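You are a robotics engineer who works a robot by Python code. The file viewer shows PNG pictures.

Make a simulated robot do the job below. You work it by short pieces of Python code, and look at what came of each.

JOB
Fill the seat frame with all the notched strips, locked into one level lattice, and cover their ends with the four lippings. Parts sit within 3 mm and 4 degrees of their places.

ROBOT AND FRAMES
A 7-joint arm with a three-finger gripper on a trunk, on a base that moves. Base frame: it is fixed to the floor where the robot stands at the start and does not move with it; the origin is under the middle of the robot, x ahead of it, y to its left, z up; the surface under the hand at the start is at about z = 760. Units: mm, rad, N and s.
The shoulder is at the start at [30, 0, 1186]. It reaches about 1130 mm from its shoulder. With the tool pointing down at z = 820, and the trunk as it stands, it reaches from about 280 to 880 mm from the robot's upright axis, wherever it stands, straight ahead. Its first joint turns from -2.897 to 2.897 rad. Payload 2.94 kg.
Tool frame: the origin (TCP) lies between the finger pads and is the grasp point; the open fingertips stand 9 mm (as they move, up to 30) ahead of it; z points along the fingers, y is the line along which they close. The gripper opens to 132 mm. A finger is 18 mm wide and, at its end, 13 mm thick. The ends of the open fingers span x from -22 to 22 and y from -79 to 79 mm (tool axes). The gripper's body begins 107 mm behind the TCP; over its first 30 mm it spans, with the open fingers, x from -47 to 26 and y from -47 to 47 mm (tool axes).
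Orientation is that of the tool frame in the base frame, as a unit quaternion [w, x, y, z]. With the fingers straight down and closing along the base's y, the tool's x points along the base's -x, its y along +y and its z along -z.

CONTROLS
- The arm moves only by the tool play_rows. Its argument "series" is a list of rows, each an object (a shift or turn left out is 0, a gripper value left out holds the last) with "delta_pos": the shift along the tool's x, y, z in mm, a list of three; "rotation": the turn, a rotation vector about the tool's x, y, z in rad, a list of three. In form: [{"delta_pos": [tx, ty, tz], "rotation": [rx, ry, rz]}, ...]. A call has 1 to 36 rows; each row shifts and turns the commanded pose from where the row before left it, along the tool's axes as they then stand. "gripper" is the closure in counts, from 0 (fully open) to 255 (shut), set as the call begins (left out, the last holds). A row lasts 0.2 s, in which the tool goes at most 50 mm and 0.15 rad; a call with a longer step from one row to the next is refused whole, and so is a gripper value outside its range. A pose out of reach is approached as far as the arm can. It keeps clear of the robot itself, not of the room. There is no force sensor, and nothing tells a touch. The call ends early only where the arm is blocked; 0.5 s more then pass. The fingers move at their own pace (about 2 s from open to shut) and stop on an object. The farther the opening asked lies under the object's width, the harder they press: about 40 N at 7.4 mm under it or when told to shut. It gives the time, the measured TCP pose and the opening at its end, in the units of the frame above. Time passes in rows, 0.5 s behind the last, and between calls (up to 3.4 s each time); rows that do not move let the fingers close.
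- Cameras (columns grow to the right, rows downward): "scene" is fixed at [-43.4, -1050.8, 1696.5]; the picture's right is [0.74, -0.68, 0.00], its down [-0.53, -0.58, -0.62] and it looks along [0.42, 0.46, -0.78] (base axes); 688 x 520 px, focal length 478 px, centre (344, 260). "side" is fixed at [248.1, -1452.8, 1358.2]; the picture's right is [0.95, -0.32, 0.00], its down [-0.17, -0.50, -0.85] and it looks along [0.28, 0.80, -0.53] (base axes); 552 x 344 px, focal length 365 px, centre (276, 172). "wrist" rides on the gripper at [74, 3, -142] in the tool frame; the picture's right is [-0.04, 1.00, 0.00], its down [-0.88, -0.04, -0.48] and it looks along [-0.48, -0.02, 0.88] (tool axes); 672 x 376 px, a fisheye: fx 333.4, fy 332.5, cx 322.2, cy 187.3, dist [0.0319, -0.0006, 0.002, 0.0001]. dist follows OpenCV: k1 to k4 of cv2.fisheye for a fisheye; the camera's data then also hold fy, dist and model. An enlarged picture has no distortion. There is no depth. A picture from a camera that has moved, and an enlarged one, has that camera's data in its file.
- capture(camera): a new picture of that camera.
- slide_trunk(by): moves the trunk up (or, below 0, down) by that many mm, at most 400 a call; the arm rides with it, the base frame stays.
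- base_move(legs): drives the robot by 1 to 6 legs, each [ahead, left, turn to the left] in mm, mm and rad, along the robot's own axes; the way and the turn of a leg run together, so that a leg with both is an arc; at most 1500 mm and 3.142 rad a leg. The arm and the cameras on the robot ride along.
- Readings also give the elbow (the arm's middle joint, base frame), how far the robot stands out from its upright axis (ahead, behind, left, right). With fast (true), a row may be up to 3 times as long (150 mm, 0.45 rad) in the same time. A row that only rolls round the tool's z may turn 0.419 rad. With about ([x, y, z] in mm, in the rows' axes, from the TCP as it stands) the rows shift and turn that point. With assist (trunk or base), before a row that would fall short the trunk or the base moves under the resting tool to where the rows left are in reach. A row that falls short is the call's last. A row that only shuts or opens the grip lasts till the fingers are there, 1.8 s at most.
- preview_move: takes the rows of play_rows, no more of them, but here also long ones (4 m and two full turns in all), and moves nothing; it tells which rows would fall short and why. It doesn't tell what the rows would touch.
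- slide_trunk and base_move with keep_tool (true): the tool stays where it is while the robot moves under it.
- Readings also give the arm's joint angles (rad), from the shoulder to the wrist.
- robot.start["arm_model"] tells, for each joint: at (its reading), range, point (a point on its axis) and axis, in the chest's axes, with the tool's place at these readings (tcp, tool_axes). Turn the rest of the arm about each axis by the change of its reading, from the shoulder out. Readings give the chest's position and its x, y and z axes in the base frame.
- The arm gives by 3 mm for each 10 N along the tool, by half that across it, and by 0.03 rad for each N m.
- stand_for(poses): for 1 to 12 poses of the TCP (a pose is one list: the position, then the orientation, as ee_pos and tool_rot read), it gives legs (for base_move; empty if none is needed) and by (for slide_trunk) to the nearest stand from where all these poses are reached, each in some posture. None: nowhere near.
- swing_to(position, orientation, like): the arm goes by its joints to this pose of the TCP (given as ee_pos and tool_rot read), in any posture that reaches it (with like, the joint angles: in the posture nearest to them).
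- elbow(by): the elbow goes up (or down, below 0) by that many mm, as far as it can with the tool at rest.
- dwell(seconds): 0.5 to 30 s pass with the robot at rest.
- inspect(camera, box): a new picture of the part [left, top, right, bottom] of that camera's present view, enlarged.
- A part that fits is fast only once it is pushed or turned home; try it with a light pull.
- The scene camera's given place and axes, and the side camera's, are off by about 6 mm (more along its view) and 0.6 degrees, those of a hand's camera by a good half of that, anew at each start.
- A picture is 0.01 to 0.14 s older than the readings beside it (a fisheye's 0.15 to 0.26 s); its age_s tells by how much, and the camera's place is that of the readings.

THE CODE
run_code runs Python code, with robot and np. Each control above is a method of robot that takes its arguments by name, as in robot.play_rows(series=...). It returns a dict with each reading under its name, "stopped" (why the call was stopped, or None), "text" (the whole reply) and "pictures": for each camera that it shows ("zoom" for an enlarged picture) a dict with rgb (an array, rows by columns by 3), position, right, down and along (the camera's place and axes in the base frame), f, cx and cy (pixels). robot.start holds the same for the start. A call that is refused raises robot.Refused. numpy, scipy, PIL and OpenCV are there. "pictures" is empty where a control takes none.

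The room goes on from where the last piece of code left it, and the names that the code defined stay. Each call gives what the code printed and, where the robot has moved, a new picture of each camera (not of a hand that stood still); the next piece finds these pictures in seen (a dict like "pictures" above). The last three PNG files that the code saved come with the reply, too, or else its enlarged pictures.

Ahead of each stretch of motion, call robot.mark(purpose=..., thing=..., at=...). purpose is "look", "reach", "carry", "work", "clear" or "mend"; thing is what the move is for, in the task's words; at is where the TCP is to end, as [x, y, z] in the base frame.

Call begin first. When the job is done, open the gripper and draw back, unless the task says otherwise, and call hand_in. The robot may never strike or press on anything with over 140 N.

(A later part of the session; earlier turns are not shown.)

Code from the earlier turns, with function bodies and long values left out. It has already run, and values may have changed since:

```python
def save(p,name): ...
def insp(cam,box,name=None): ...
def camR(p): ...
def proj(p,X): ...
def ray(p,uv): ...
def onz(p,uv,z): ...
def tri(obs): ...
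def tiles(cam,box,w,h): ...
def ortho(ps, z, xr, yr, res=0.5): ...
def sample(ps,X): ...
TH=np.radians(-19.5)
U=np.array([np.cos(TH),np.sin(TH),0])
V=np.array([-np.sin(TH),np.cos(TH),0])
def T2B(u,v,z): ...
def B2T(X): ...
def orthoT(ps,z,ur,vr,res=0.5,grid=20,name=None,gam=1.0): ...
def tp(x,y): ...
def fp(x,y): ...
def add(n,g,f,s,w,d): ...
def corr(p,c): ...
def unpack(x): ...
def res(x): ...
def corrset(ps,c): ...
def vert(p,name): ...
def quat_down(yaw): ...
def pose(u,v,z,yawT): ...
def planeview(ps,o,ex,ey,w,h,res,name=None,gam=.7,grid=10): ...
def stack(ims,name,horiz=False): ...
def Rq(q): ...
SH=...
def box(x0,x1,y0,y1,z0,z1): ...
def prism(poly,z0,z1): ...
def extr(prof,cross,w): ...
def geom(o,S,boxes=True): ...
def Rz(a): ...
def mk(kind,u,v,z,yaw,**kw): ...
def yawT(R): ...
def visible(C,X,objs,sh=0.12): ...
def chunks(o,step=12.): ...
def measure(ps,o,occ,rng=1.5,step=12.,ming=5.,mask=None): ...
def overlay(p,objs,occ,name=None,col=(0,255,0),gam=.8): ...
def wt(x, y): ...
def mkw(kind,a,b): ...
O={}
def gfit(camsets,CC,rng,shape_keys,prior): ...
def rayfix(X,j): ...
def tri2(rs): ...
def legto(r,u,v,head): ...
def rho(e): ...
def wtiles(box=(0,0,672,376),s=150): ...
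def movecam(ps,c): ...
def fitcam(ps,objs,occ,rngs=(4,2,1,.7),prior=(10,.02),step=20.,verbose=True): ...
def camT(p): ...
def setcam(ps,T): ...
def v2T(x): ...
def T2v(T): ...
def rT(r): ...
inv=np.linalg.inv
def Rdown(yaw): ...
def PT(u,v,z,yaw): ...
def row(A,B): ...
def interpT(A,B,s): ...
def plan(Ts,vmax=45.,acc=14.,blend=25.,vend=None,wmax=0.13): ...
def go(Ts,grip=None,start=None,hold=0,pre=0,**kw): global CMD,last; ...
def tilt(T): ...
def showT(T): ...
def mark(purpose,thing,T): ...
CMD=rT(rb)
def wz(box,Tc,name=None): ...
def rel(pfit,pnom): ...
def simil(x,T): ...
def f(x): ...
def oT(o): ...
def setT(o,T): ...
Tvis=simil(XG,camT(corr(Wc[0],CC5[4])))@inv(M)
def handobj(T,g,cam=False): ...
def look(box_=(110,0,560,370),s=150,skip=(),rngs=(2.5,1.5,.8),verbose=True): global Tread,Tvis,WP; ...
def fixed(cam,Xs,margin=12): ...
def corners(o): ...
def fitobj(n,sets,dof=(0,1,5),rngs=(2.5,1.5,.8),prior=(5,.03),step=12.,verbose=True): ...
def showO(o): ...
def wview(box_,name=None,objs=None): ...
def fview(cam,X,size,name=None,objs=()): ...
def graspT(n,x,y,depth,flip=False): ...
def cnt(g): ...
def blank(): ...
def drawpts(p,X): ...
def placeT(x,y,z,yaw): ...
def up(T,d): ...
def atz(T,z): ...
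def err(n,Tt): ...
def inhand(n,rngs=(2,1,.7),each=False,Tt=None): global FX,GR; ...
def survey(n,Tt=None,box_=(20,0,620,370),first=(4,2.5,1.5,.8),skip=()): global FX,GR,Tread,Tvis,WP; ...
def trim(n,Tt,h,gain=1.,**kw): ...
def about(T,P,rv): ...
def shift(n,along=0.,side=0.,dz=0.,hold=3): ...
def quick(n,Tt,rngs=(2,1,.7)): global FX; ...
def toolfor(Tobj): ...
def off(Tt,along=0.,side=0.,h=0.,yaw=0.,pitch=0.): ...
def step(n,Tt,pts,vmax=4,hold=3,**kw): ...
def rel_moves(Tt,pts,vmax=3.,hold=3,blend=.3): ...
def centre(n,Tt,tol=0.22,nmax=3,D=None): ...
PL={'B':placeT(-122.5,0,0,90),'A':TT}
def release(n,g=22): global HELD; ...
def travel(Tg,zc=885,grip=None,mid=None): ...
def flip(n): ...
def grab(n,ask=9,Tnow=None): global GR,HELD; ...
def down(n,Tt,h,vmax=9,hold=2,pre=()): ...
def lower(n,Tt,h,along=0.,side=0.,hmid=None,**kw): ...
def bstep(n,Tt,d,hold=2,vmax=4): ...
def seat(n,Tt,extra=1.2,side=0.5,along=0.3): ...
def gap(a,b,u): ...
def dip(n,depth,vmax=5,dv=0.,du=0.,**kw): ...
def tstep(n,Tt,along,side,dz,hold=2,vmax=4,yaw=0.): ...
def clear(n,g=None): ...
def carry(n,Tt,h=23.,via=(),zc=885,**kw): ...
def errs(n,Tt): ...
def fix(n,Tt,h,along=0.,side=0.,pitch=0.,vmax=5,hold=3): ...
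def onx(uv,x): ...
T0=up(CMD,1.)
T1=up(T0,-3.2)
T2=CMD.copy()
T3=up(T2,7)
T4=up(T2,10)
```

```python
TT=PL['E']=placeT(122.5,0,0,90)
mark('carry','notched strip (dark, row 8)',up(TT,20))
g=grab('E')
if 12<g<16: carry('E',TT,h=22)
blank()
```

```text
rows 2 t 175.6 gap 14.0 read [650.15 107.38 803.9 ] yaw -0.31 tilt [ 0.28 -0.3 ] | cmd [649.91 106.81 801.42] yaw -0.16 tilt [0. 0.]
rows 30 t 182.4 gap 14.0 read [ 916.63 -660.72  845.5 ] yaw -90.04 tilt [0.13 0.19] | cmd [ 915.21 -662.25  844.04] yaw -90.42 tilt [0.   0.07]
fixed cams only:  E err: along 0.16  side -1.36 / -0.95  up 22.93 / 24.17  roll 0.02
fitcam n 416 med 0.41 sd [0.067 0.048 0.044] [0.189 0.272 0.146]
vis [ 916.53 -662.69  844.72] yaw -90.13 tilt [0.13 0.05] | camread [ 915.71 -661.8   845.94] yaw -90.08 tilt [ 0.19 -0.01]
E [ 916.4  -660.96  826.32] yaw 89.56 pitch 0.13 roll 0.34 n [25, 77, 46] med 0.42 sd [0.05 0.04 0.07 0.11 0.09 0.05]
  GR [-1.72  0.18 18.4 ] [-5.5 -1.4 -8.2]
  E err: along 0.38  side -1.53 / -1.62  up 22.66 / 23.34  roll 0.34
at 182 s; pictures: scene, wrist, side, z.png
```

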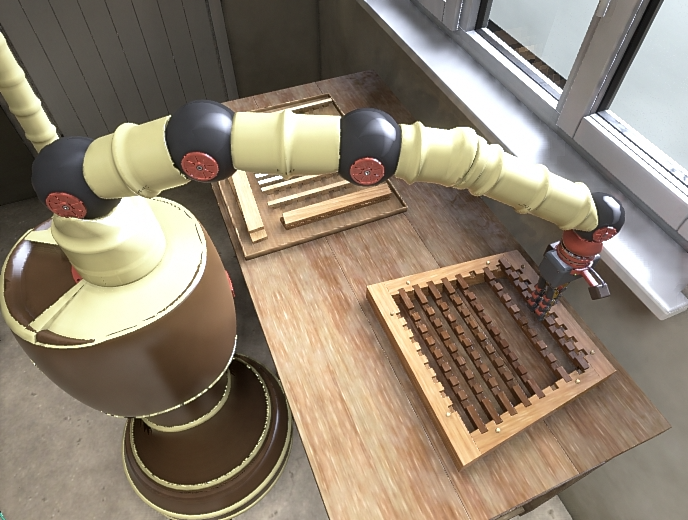

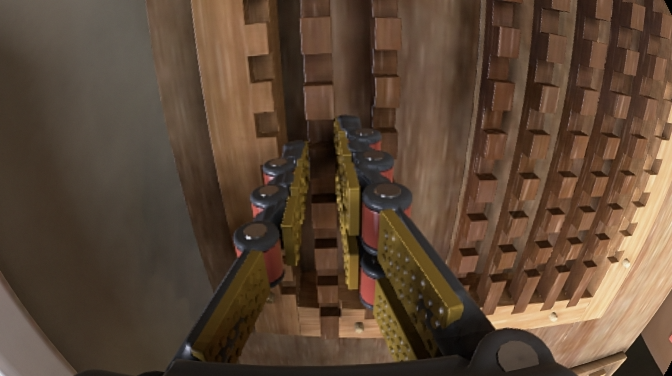

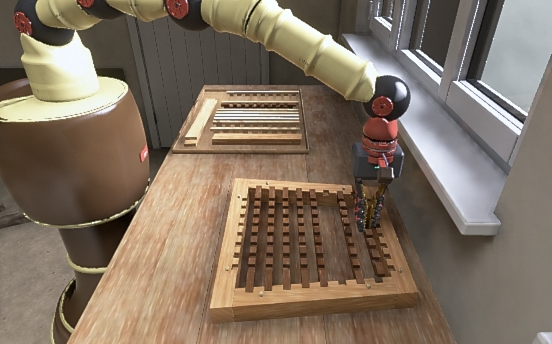

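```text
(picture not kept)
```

```python
quick('E',TT); fix('E',TT,13,along=0.1,side=-0.1); blank()
```

```text
E err: along 0.18  side -1.37 / -1.03  up 22.95 / 24.10  roll 0.08
rows 7 t 183.8 gap 14.0 read [ 913.64 -661.57  835.6 ] yaw -90.04 tilt [0.13 0.19] | cmd [ 914.11 -662.32  833.51] yaw -90.42 tilt [0.   0.07]
  E err: along 0.35  side 0.02 / 0.51  up 12.86 / 14.40  roll -0.01
at 184 s; pictures: scene, wrist, side, z.png
```

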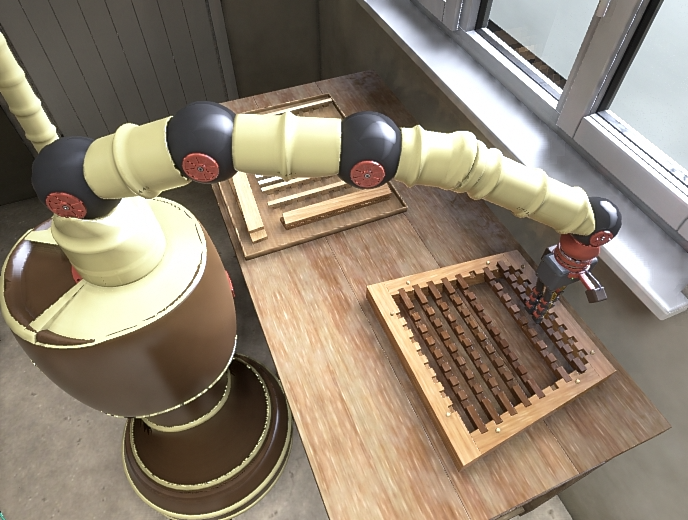

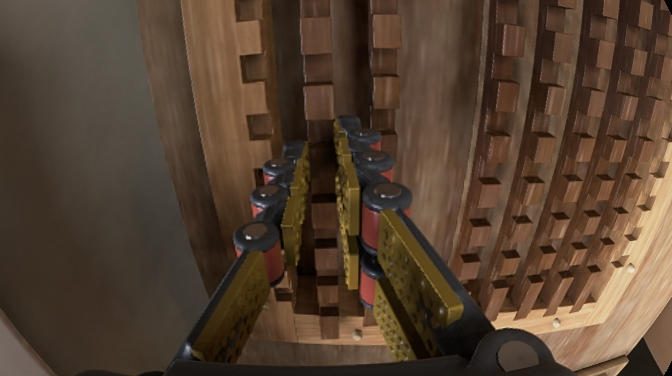

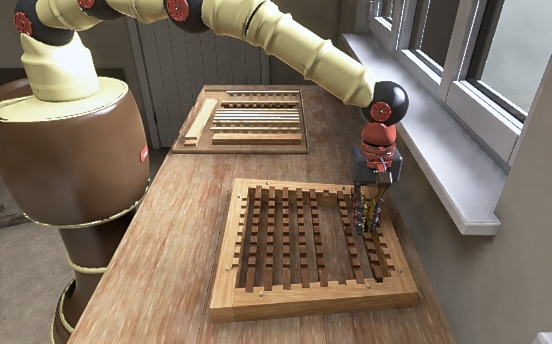

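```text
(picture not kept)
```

```python
def ends(n,Tt):
    D=inv(Tt)@oT(O[n]); h=(SH['LL'] if O[n]['kind']=='light' else O[n]['L'])/2
    return (D@[-h,0,0,1])[:3],(D@[h,0,0,1])[:3]
down('E',TT,6.5,vmax=4)
a,b=ends('E',TT)
if max(a[2],b[2])<9: 
    al,sd,*_=errs('E',TT); seat('E',TT,side=0.2-sd,along=0.5-al)
blank()
```

```text
rows 5 t 184.9 gap 14.0 read [ 914.71 -661.29  827.  ] yaw -90.13 tilt [0.13 0.19] | cmd [ 914.11 -662.32  826.38] yaw -90.42 tilt [0.   0.07]
  E err: along 0.10  side 0.18 / 0.46  up 4.19 / 6.11  roll -0.07
rows 5 t 186.0 gap 14.0 read [ 913.34 -660.72  823.1 ] yaw -90.20 tilt [ 0.25 -0.04] | cmd [ 914.24 -661.91  820.03] yaw -90.42 tilt [0.   0.07]
  E err: along 0.37  side 0.41 / 0.56  up 0.18 / 0.35  roll -0.23
at 186 s; pictures: scene, wrist, side, z.png
```

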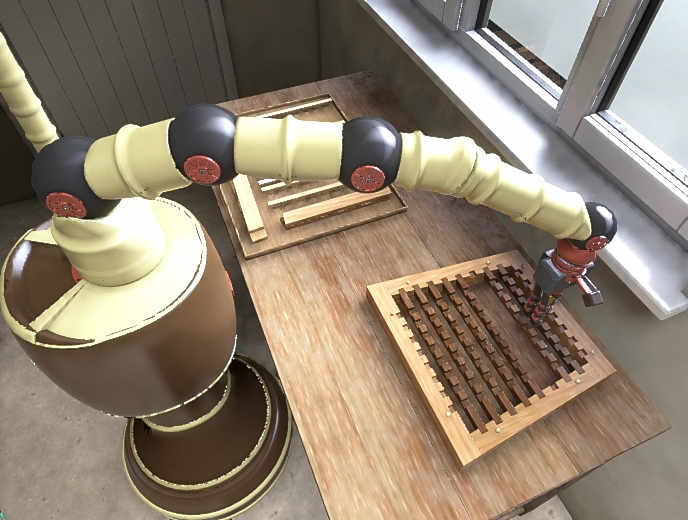

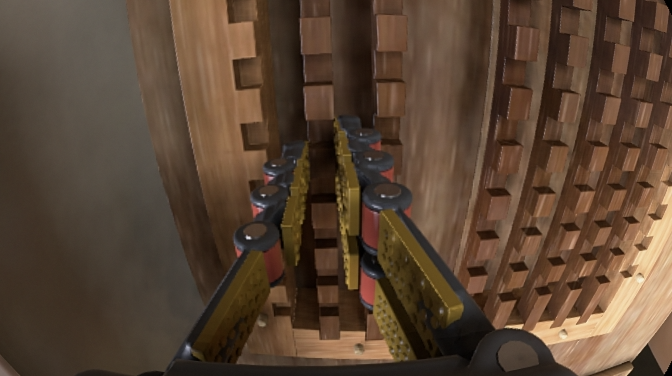

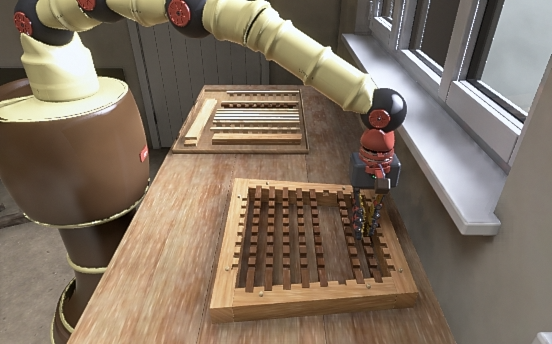

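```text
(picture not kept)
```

```python
release('E',20)
Tg=graspT('D',0,-3.5,-2); Tc=Tg.copy(); Tc[:3,3]+=1.2*U-1.2*V; Tc[2,3]+=0.5
mark('reach','notched strip (dark, row 6)',graspT('D',0,-3.5,2))
go([up(CMD,30)],vmax=30)
go([atz(PT(850,-560,0,-80),885),atz(Tc,880),Tc],grip=255,blend=40,hold=5)
look(); print('target',showT(Tg))
quick('E',PL['E'])
fitobj('D',[WP]); fitobj('L7',[WP],dof=(1,5))
clear('D'); wview([250,80,410,240],'a.png');
```

```text
rows 2 t 187.0 gap 20.4 read [ 913.41 -661.22  822.7 ] yaw -90.20 tilt [ 0.19 -0.13] | cmd [ 914.24 -661.91  820.03] yaw -90.42 tilt [0.   0.07]
rows 4 t 188.1 gap 20.4 read [ 914.72 -661.93  851.6 ] yaw -90.20 tilt [ 0.19 -0.13] | cmd [ 914.24 -661.91  850.03] yaw -90.42 tilt [0.   0.07]
rows 29 t 194.7 gap 0.0 read [642.31 132.51 815.6 ] yaw -0.54 tilt [ 0.02 -0.11] | cmd [642.18 132.9  816.72] yaw -0.45 tilt [ 0. -0.]
fitcam n 149 med 0.48 sd [0.111 0.084 0.069] [0.368 0.587 0.245]
vis [641.26 133.46 815.74] yaw -0.56 tilt [-0.13 -0.08] | camread [642.41 132.99 816.3 ] yaw -0.50 tilt [ 0.1  -0.14]
target [640.98 134.1  816.22] yaw -0.45 tilt [0. 0.]
  E err: along 0.18  side 0.33 / 0.44  up 0.09 / 0.16  roll 0.18
D [640.92 137.64 784.52] yaw -0.38 pitch 0.00 roll 0.00 n [20] med 0.63 sd [0.07 0.05 0.09]
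L7 [645.73 162.11 784.52] yaw -0.50 pitch 0.00 roll 0.00 n [20] med 0.15 sd [0.06 0.2 ]
  tip in D x 0.3 y -4.22 h 1.5  pad clear left -11.22 right -2.78
at 195 s; pictures: scene, wrist, side, a.png
```

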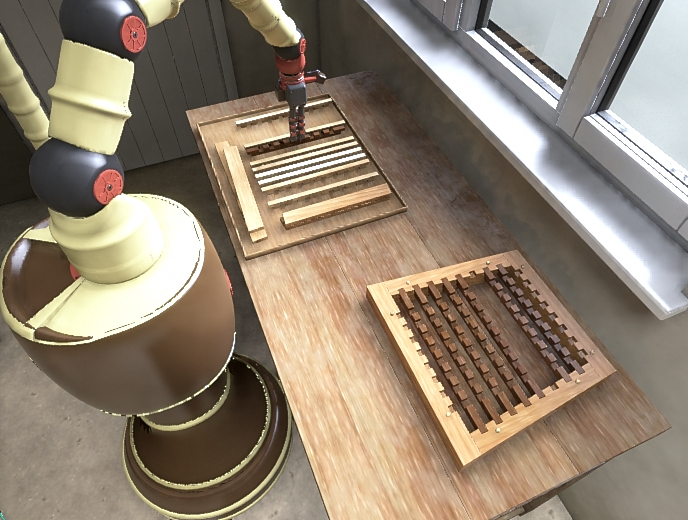

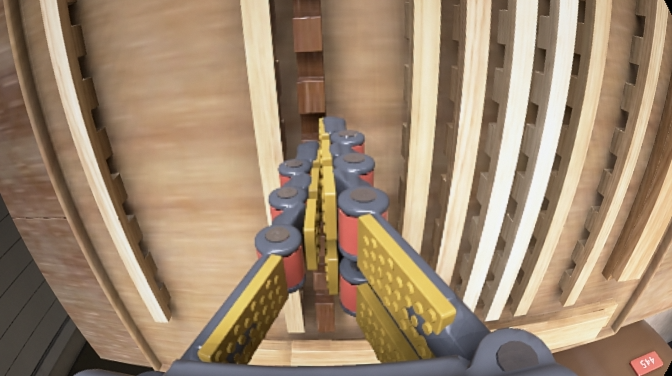

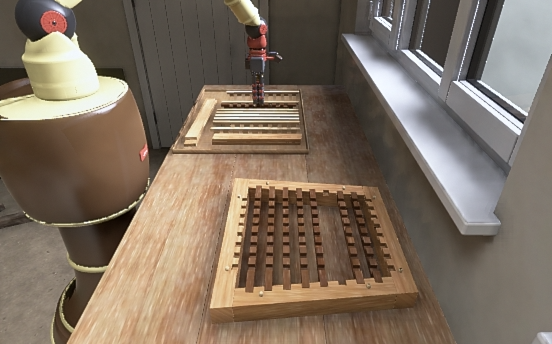

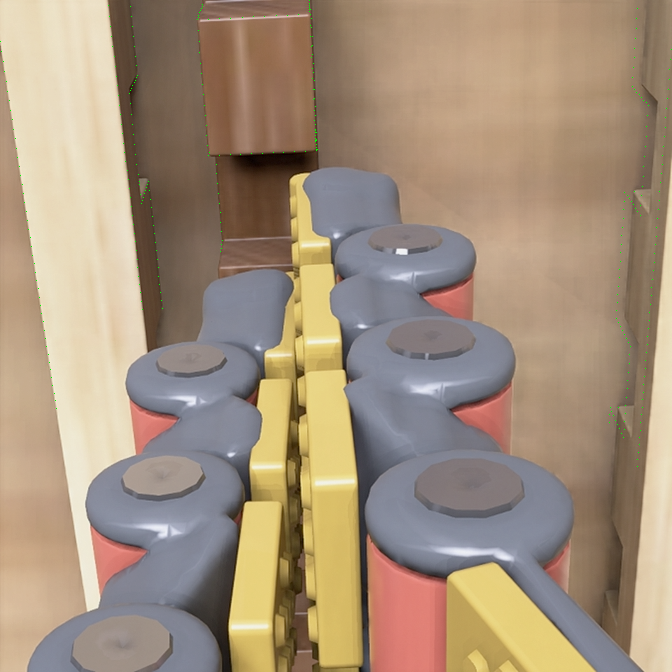

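```python
mark('work','notched strip (dark, row 6)',graspT('D',0,-14,2))
T1=up(CMD,-6.8); T2=T1.copy(); T2[:3,3]-=10*V; T3=up(T2,7); T4=up(T2,10); T4[:3,3]+=3.2*V
go([T1,T2,T3,T4],vmax=3.5,acc=4,blend=[0.3,0.2,2])
mark('reach','notched strip (dark, row 6)',graspT('D',0,-9,12))
go([],grip=cnt(21),hold=3)
O['D']['t']-=9*V
look(skip=('D',))
fitobj('D',[WP,fixed('scene',corners(O['D']))],rngs=(5,3,2,1),prior=(5,.1))
print(gap('L7','D',641)); clear('D')
wview([250,80,410,240],'a.png');
```

```text
rows 9 t 196.7 gap 0.0 read [640.96 126.73 820.2 ] yaw -0.54 tilt [ 0.02 -0.11] | cmd [642.18 126.1  819.92] yaw -0.45 tilt [ 0. -0.]
rows 3 t 198.1 gap 21.1 read [641.21 127.24 820.2 ] yaw -0.54 tilt [ 0.04 -0.23] | cmd [642.18 126.1  819.92] yaw -0.45 tilt [ 0. -0.]
fitcam n 162 med 0.50 sd [0.098 0.093 0.065] [0.363 0.463 0.22 ]
vis [641.67 127.03 820.5 ] yaw -0.53 tilt [-0.09 -0.13] | camread [643.27 127.68 820.84] yaw -0.44 tilt [ 0.06 -0.2 ]
D [640.31 129.82 784.52] yaw -2.42 pitch 0.00 roll 0.00 n [45, 93] med 0.36 sd [0.04 0.03 0.05]
18.359451267898606
  tip in D x 1.4 y -2.80 h 6.3  pad clear left 0.75 right 6.35
at 198 s; pictures: scene, wrist, side, a.png
```

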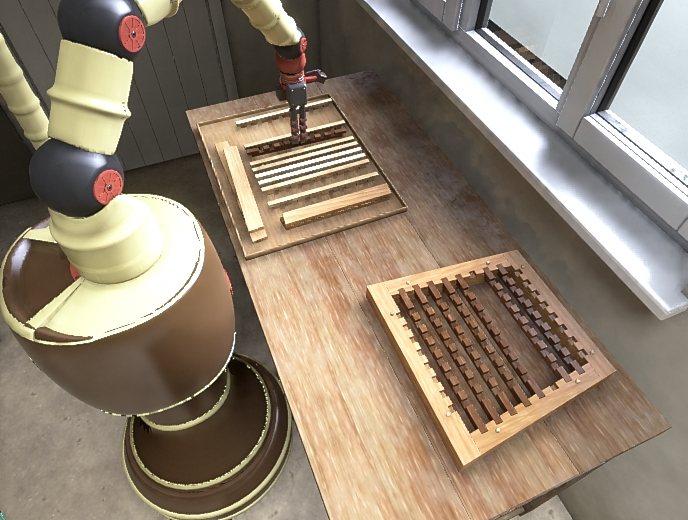

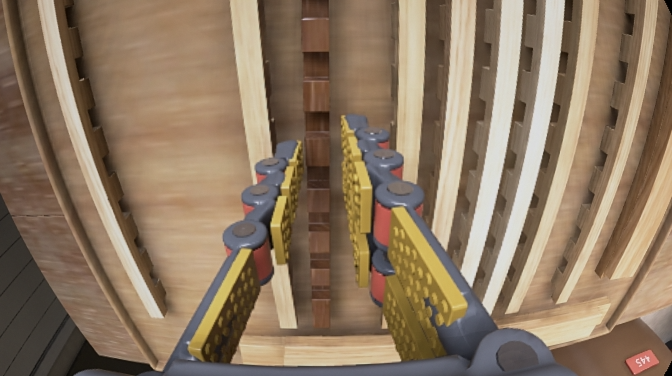

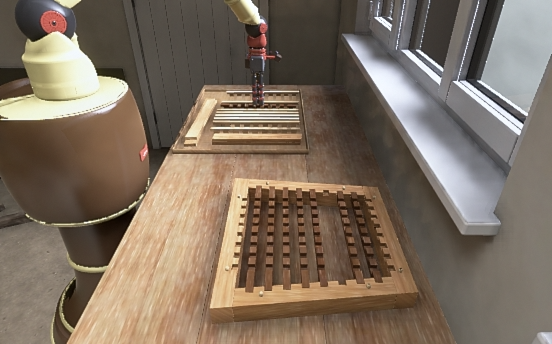

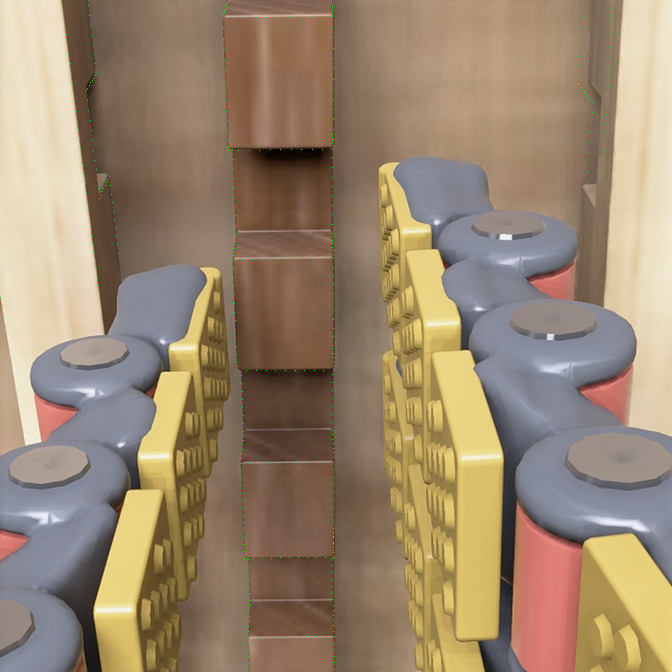

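```python
Tg=graspT('D',0,-0.8,12)
go([graspT('D',0,-0.8,-3),Tg],start=Tvis,vmax=6,acc=5,blend=1,hold=2,wmax=0.03)
look(skip=('D',)); clear('D')
TT=PL['D']=placeT(52.5,0,0,90)
mark('carry','notched strip (dark, row 6)',up(TT,18))
if abs(Tvis[2,3]-Tg[2,3])<3:
    g=grab('D')
    if 12<g<16: carry('D',TT,h=23)
blank()
```

```text
rows 8 t 200.0 gap 21.1 read [638.34 128.13 802.4 ] yaw -2.40 tilt [0.1  0.13] | cmd [640.81 128.12 801.64] yaw -2.34 tilt [0.09 0.13]
fitcam n 115 med 0.41 sd [0.116 0.09  0.074] [0.4   0.635 0.27 ]
vis [639.67 128.13 803.14] yaw -2.37 tilt [-0.06  0.22] | camread [641.4  128.24 802.48] yaw -2.40 tilt [0.13 0.1 ]
  tip in D x -0.6 y -1.60 h -11.1  pad clear left 1.95 right 5.15
rows 2 t 201.2 gap 13.8 read [638.19 127.66 802.2 ] yaw -2.29 tilt [-0.02  0.11] | cmd [640.81 128.12 801.64] yaw -2.34 tilt [0.09 0.13]
rows 31 t 208.1 gap 13.8 read [ 846.56 -660.28  844.4 ] yaw -90.61 tilt [0.07 0.09] | cmd [ 845.23 -660.24  843.44] yaw -90.42 tilt [0.   0.07]
fixed cams only:  D err: along -0.74  side -1.30 / -2.33  up 22.28 / 22.87  roll 0.36
fitcam n 482 med 0.37 sd [0.052 0.042 0.026] [0.205 0.215 0.101]
vis [ 846.31 -661.97  843.97] yaw -90.59 tilt [-0.04  0.07] | camread [ 847.17 -660.45  842.67] yaw -90.54 tilt [-0.04  0.03]
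D [ 846.47 -661.67  826.16] yaw 89.43 pitch 0.16 roll 0.32 n [32, 74, 49] med 0.46 sd [0.05 0.03 0.07 0.09 0.09 0.04]
  GR [-0.28 -0.16 17.81] [ 0.3 -1.5 -4.8]
  D err: along -0.85  side -1.25 / -2.06  up 22.42 / 23.28  roll 0.32
at 208 s; pictures: scene, wrist, side, z.png
```

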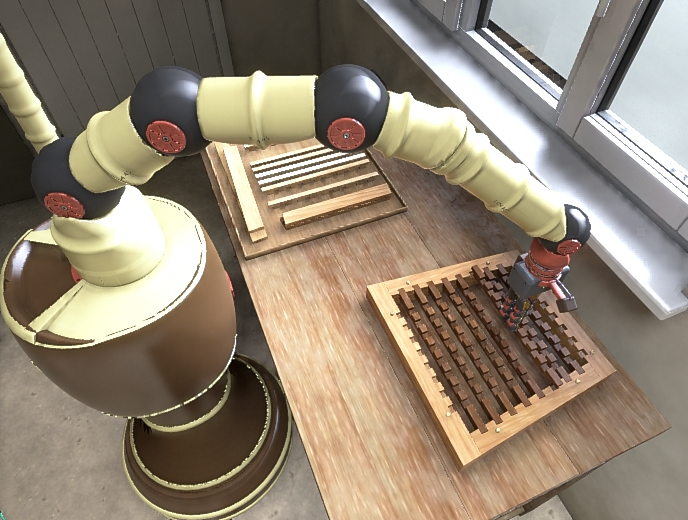

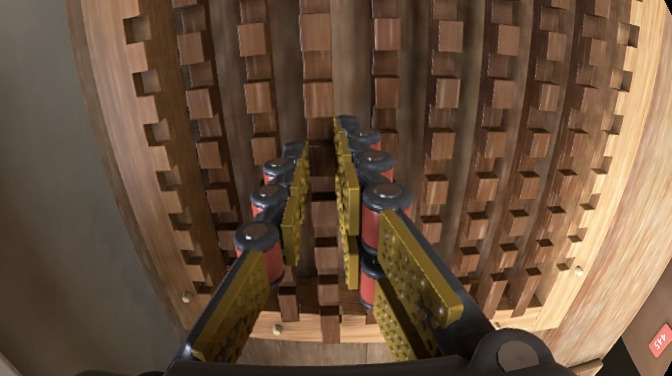

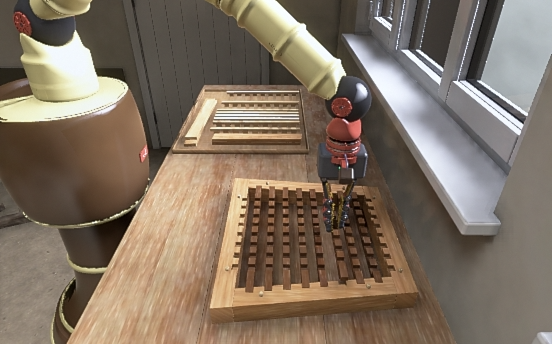

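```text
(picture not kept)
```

```python
fix('D',TT,13,along=-0.1,side=-0.2); blank()
```

```text
rows 7 t 209.6 gap 13.8 read [ 844.29 -658.65  836.7 ] yaw -90.54 tilt [0.07 0.09] | cmd [ 843.78 -659.48  833.59] yaw -90.42 tilt [0.   0.07]
  D err: along 0.76  side 0.51 / -0.31  up 14.17 / 15.67  roll 0.33
at 210 s; pictures: scene, wrist, side, z.png
```

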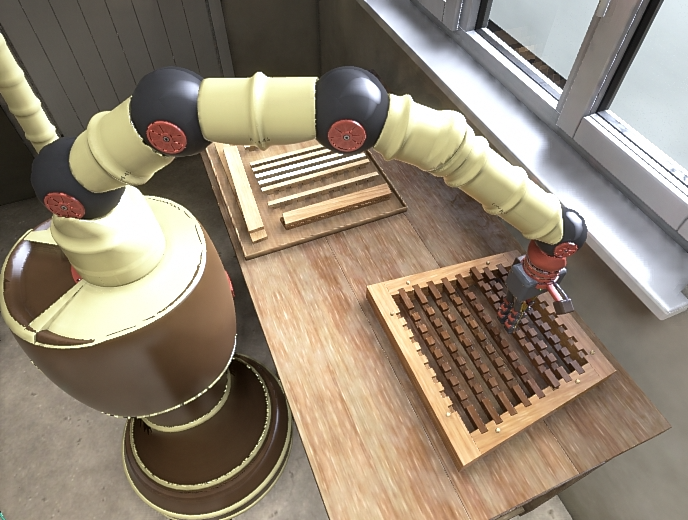

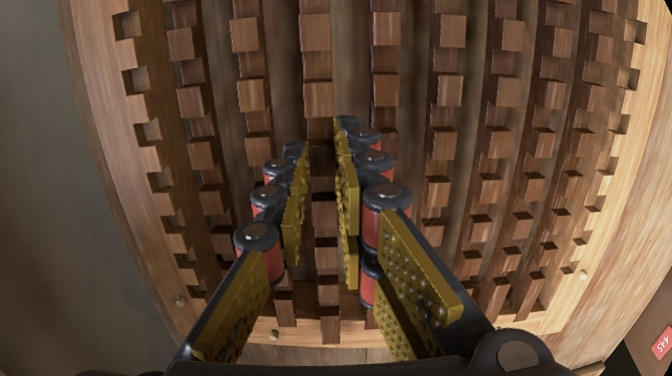

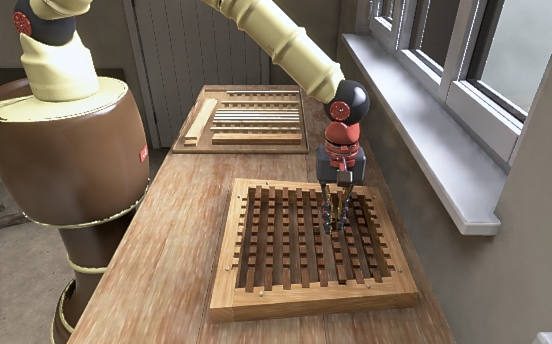

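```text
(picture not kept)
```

```python
rel_moves(TT,[(-0.45,0,-2,0),(-0.45,0,-8,0)],vmax=3.5,hold=2); O['D']['t'][2]-=8; quick('D',TT,rngs=(4,2,1,.7))
a,b=ends('D',TT)
if max(a[2],b[2])<9: 
    al,sd,*_=errs('D',TT); seat('D',TT,side=0.2-sd,along=0.5-al)
blank()
```

```text
rows 6 t 210.9 gap 13.8 read [ 843.98 -658.97  827.6 ] yaw -90.54 tilt [0.07 0.09] | cmd [ 843.77 -659.93  825.59] yaw -90.42 tilt [0.   0.07]
  D err: along 0.57  side 0.39 / 0.44  up 6.00 / 6.73  roll 0.22
rows 6 t 212.2 gap 13.8 read [ 844.46 -659.12  822.5 ] yaw -90.54 tilt [0.07 0.09] | cmd [ 843.99 -660.    818.03] yaw -90.42 tilt [0.   0.07]
  D err: along 0.24  side 0.44 / 0.46  up 0.20 / 0.18  roll 0.11
at 212 s; pictures: scene, wrist, side, z.png
```

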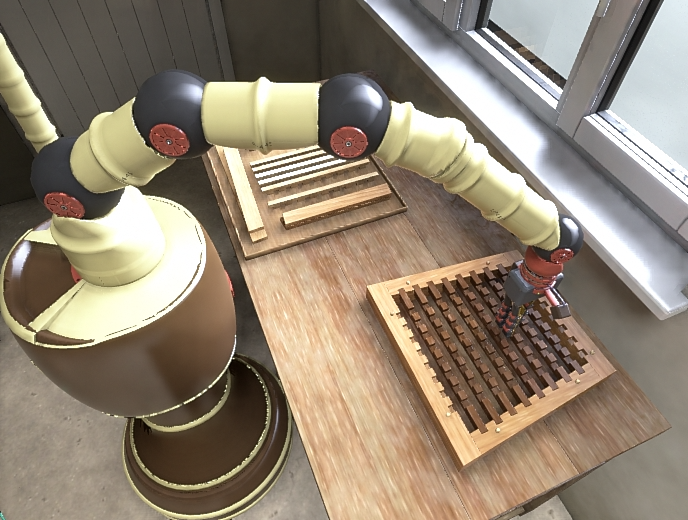

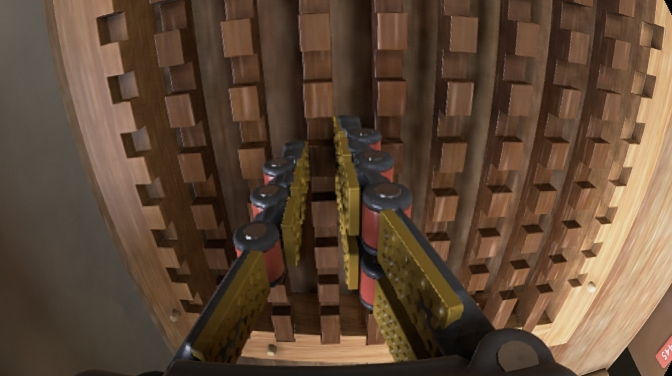

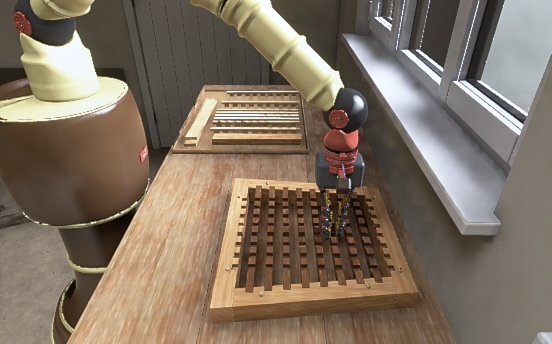

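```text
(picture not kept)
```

```python
release('D',23)
fitobj('L1',[fixed('scene',corners(O['L1'])),fixed('side',corners(O['L1']))],rngs=(2,1,.7))
Tg=graspT('L1',0,0,-7,True); Tc=Tg.copy(); Tc[:3,3]+=1.2*U
mark('reach','notched strip (light)',graspT('L1',0,0,6,True))
travel(Tc)
look(); print('target',showT(Tg)); clear('L1')
def darks():
    for n in 'BAHFCDGE': quick(n,PL[n])
darks()
fitobj('fr',[fixed('scene',corners(O['fr'])),fixed('side',corners(O['fr']))],rngs=(1,.7))
fview('scene',O['fr']['t'],260,'a.png');
```

```text
rows 2 t 213.2 gap 23.2 read [ 844.49 -659.22  818.8 ] yaw -90.54 tilt [0.07 0.09] | cmd [ 843.99 -660.    818.03] yaw -90.42 tilt [0.   0.07]
L1 [639.29 -94.66 784.53] yaw -0.43 pitch 0.00 roll 0.00 n [97, 81] med 0.37 sd [0.05 0.04 0.06]
rows 24 t 219.1 gap 23.2 read [638.51 -93.74 821.5 ] yaw 179.35 tilt [ 0.15 -0.21] | cmd [640.49 -94.66 821.23] yaw 179.57 tilt [0. 0.]
fitcam n 174 med 0.48 sd [0.13  0.138 0.071] [0.628 0.601 0.247]
vis [638.02 -93.87 822.02] yaw 179.40 tilt [ 0.1  -0.01] | camread [639.25 -95.15 821.27] yaw 179.41 tilt [-0.06 -0.17]
target [639.29 -94.66 821.23] yaw 179.57 tilt [0. 0.]
  tip in L1 x -1.2 y 0.78 h 7.8  pad clear left 5.38 right 3.82
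  B err: along 0.13  side 0.20 / 0.39  up 0.14 / 0.22  roll 0.03
  A err: along 0.59  side 0.19 / -0.35  up 0.26 / 0.01  roll 0.44
  H err: along 0.21  side 0.42 / 0.37  up 0.18 / 0.12  roll 0.52
  F err: along 0.63  side -0.39 / -0.07  up 0.05 / 0.07  roll 0.38
  C err: along 0.55  side -0.37 / 0.45  up 0.09 / 0.15  roll 0.37
  D err: along 0.24  side 0.41 / 0.42  up 0.19 / 0.11  roll 0.28
  G err: along -0.24  side -0.24 / 0.01  up 0.10 / 0.11  roll 0.32
  E err: along 0.17  side 0.33 / 0.43  up 0.09 / 0.19  roll 0.22
fr [ 792.33 -660.41  803.32] yaw -0.43 pitch 0.00 roll 0.00 n [314, 329] med 0.33 sd [0.01 0.01 0.01]
at 219 s; pictures: scene, wrist, side, a.png
```

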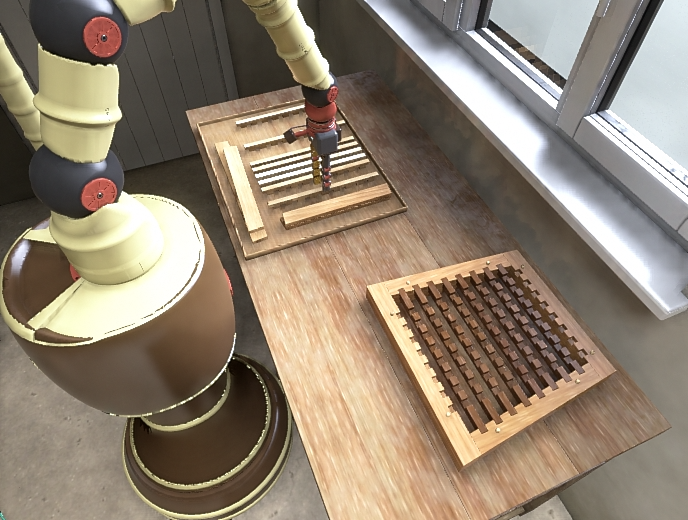

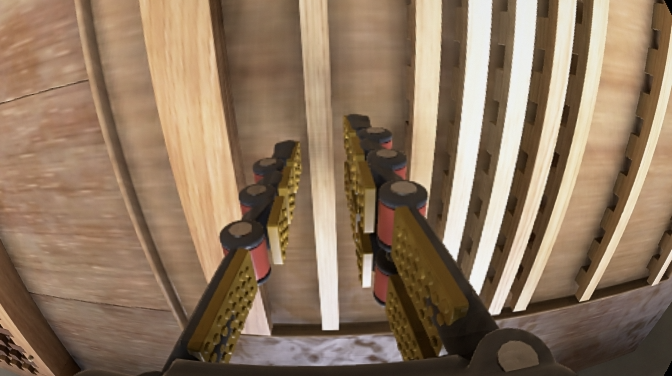

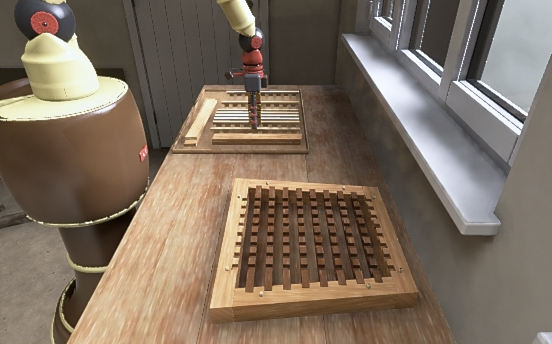

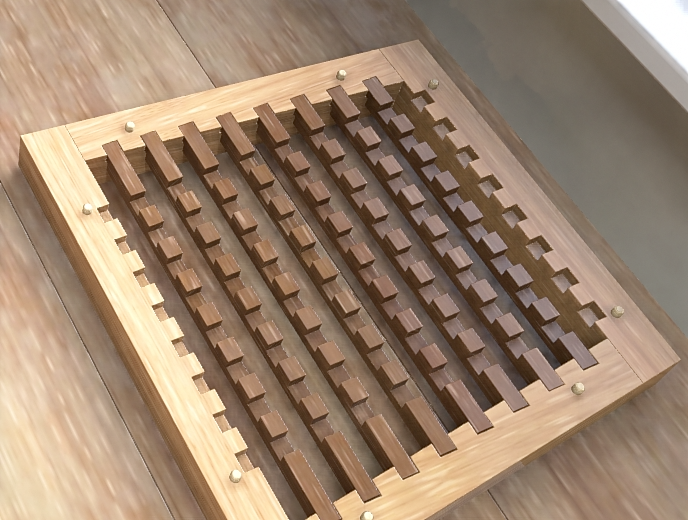

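```python
Tg=graspT('L1',0,0,6.5,True)
go([Tg],start=Tvis,vmax=6,acc=5,hold=2)
look(); clear('L1')
TT=PL['L1']=placeT(0,16,0,0)
mark('carry','notched strip (light)',up(TT,30))
g=grab('L1')
def carryL(n,Tt,h=26.,zc=885):
    Th=up(toolfor(Tt),h-1.); Th[:3,3]+=0.2*U
    go([atz(CMD,zc-15),atz(Th,max(zc,Th[2,3]+25)),Th],blend=35,hold=5,acc=11); return survey(n,Tt)
if 12<g<16: carryL('L1',TT)
fview('side',O['L1']['t'],170,'a.png',['L1']); fview('scene',O['L1']['t'],230,'b.png',['L1']);
```

```text
rows 6 t 220.3 gap 23.2 read [638.95 -95.28 807.1 ] yaw 179.92 tilt [-0.07 -0.25] | cmd [641.74 -95.44 806.95] yaw 179.73 tilt [-0.1  0. ]
fitcam n 148 med 0.49 sd [0.128 0.133 0.071] [0.637 0.623 0.299]
vis [638.93 -94.93 807.31] yaw 179.84 tilt [-0.08 -0.11] | camread [639.85 -95.77 807.11] yaw 179.95 tilt [-0.11 -0.28]
  tip in L1 x -0.4 y -0.34 h -6.9  pad clear left 4.26 right 4.94
rows 2 t 221.7 gap 14.1 read [638.95 -94.96 807.3 ] yaw 179.80 tilt [0.09 0.13] | cmd [641.74 -95.44 806.95] yaw 179.73 tilt [-0.1  0. ]
rows 25 t 227.5 gap 14.1 read [ 792.18 -642.41  852.5 ] yaw 179.58 tilt [ 0.02 -0.11] | cmd [ 792.29 -644.41  851.1 ] yaw 179.57 tilt [-0.08  0.  ]
fixed cams only:  L1 err: along -1.19  side 2.26 / 1.77  up 26.12 / 25.93  roll 0.59
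fitcam n 575 med 0.29 sd [0.052 0.048 0.027] [0.167 0.247 0.076]
vis [ 791.97 -643.45  852.5 ] yaw 179.47 tilt [-0.06  0.04] | camread [ 792.5  -642.23  852.99] yaw 179.63 tilt [-0.04 -0.08]
L1 [ 791.08 -643.01  829.88] yaw -0.72 pitch 0.12 roll 1.14 n [43, 64, 83] med 0.65 sd [0.05 0.04 0.05 0.08 0.07 0.04]
  GR [ 0.86  0.42 22.62] [ -3.3  -3.1 -19.1]
  L1 err: along -1.38  side 2.23 / 0.55  up 26.22 / 26.91  roll 1.14
at 227 s; pictures: scene, wrist, side, a.png, b.png
```

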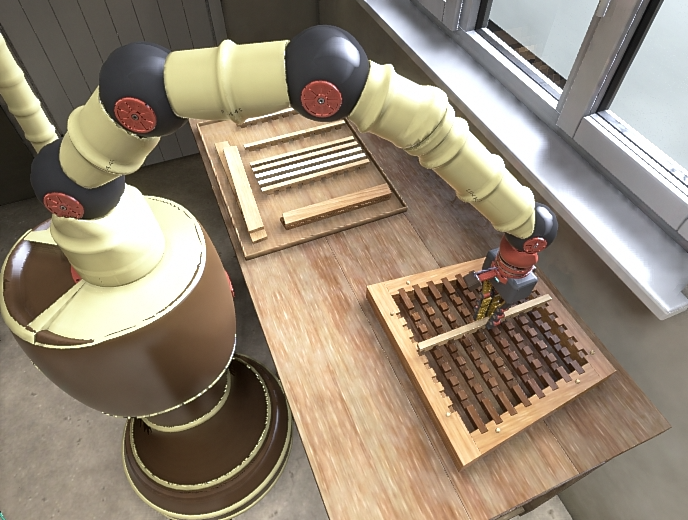

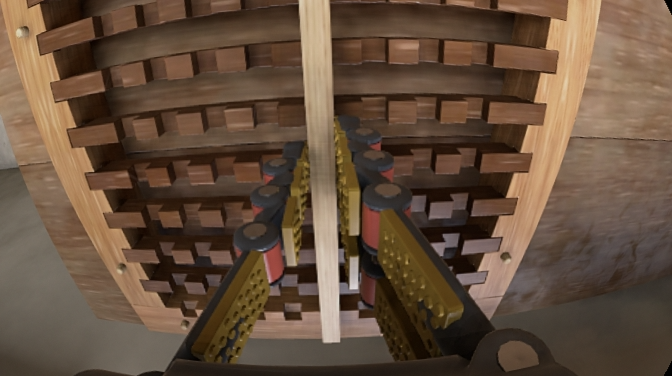

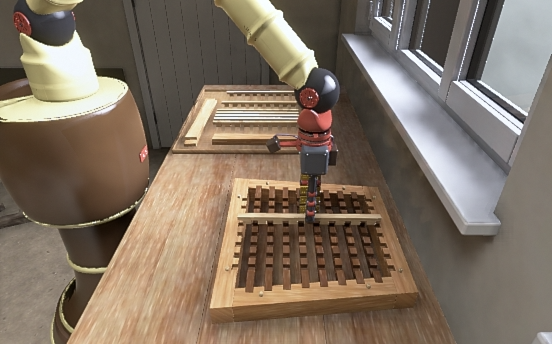

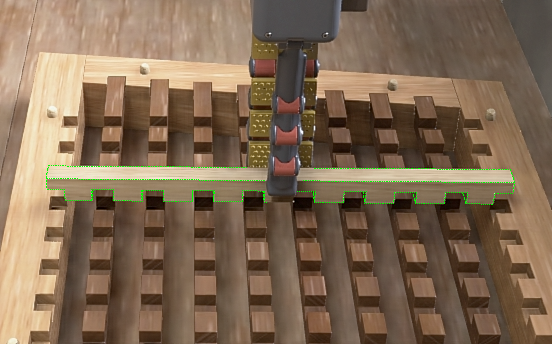

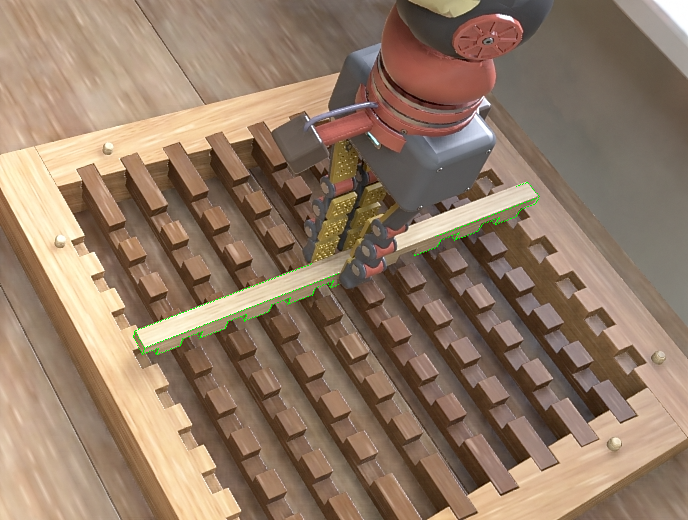

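```python
rel_moves(TT,[(1.1,-1.4,-4,0)],vmax=4,hold=4)
survey('L1',TT,first=(2.5,1.5,.8))
keep=oT(O['L1'])
for nm,s_ in (('wrist',[WP]),('scene',[FX[0]]),('side',[FX[1]])):
    fitobj('L1',s_,dof=(0,1,5),rngs=(1,.7),verbose=False); print(nm,end=''); err('L1',TT); setT(O['L1'],keep)
a=wview([270,0,370,100]); b=wview([280,270,380,370]); stack([a,b],'a.png',True)
```

```text
rows 7 t 228.9 gap 14.1 read [ 793.9  -644.88  849.8 ] yaw 179.58 tilt [ 0.02 -0.11] | cmd [ 793.38 -645.82  847.1 ] yaw 179.57 tilt [-0.08  0.  ]
fixed cams only:  L1 err: along -0.27  side -0.09 / -0.51  up 23.05 / 22.87  roll 0.76
fitcam n 578 med 0.31 sd [0.051 0.048 0.028] [0.167 0.248 0.077]
vis [ 792.84 -644.49  849.28] yaw 179.47 tilt [-0.06  0.02] | camread [ 792.94 -645.17  847.96] yaw 179.41 tilt [-0.05  0.02]
L1 [ 792.29 -644.58  826.14] yaw -0.47 pitch -0.06 roll 1.14 n [56, 66, 86] med 0.38 sd [0.05 0.02 0.04 0.06 0.05 0.03]
  GR [ 0.52 -0.11 23.14] [  1.1   0.  -19.4]
  L1 err: along -0.16  side -0.06 / -0.29  up 23.00 / 22.65  roll 1.14
wrist  L1 err: along -0.06  side -0.04 / -0.27  up 23.00 / 22.65  roll 1.14
scene  L1 err: along -0.15  side -0.06 / -0.45  up 23.00 / 22.64  roll 1.14
side  L1 err: along -0.24  side -0.04 / -0.26  up 23.00 / 22.65  roll 1.14
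at 229 s; pictures: scene, wrist, side, a.png
```

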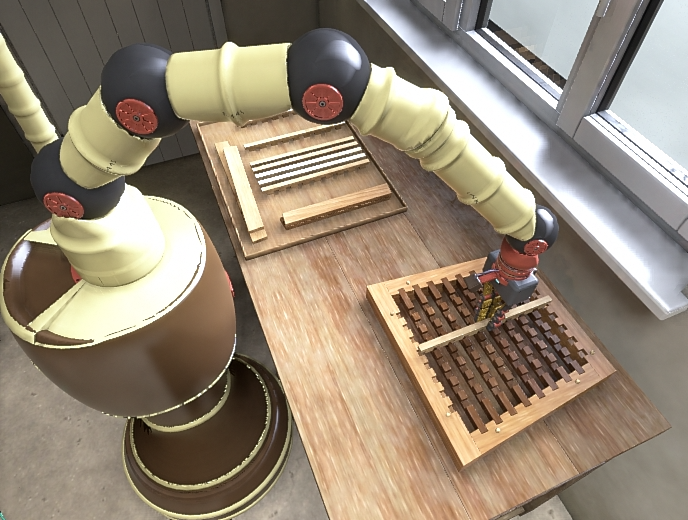

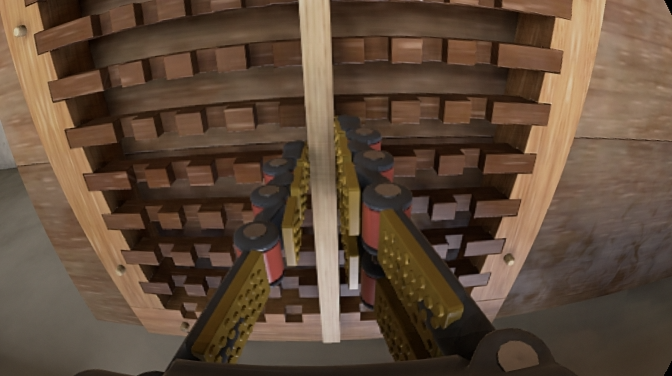

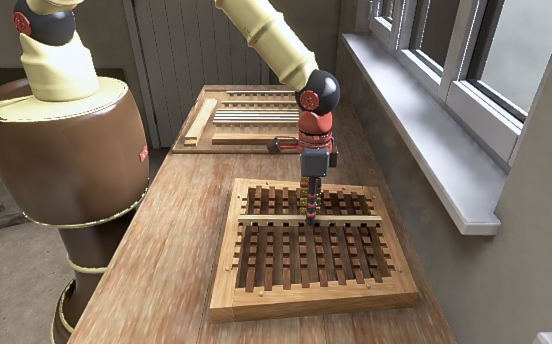

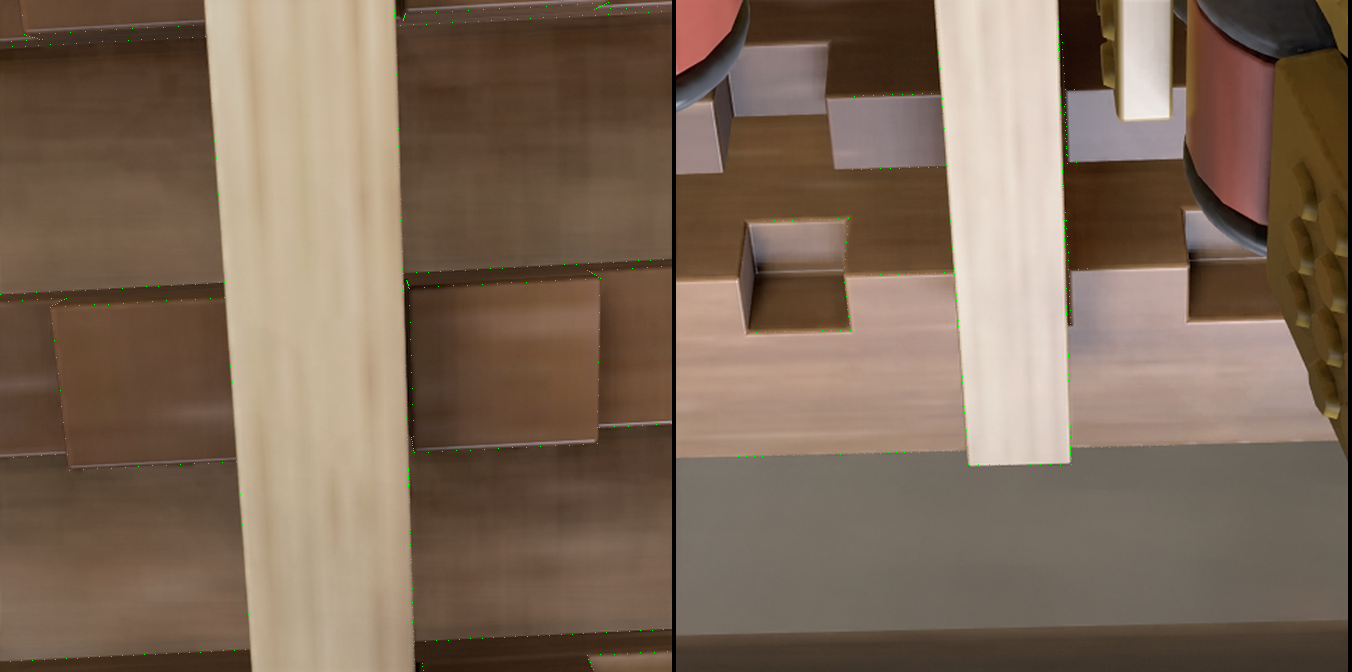

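```python
def sv(n,Tt,dz=0,hold=3): return survey(n,Tt,first=(3,2,1.2,.8))
go([up(CMD,-15.5)],vmax=4,acc=4,hold=3); sv('L1',TT)
fview('side',O['L1']['t'],170,'a.png');
```

```text
rows 9 t 230.8 gap 14.1 read [ 792.98 -644.68  832.9 ] yaw 179.69 tilt [0. 0.] | cmd [ 793.38 -645.82  831.6 ] yaw 179.57 tilt [-0.08  0.  ]
fixed cams only:  L1 err: along -0.28  side -0.46 / -0.58  up 6.51 / 6.61  roll 1.04
fitcam n 568 med 0.87 sd [0.058 0.053 0.032] [0.182 0.296 0.098]
vis [ 792.72 -644.14  832.77] yaw 179.48 tilt [-0.09 -0.1 ] | camread [ 791.29 -644.63  832.54] yaw 179.49 tilt [0.01 0.07]
L1 [ 792.34 -644.39  809.35] yaw -0.39 pitch -0.01 roll 1.34 n [52, 44, 63] med 0.61 sd [0.06 0.03 0.04 0.08 0.07 0.04]
  GR [ 0.34 -0.22 23.42] [  2.3  -1.4 -25. ]
  L1 err: along -0.11  side -0.09 / 0.12  up 6.05 / 6.01  roll 1.34
at 231 s; pictures: scene, wrist, side, a.png
```

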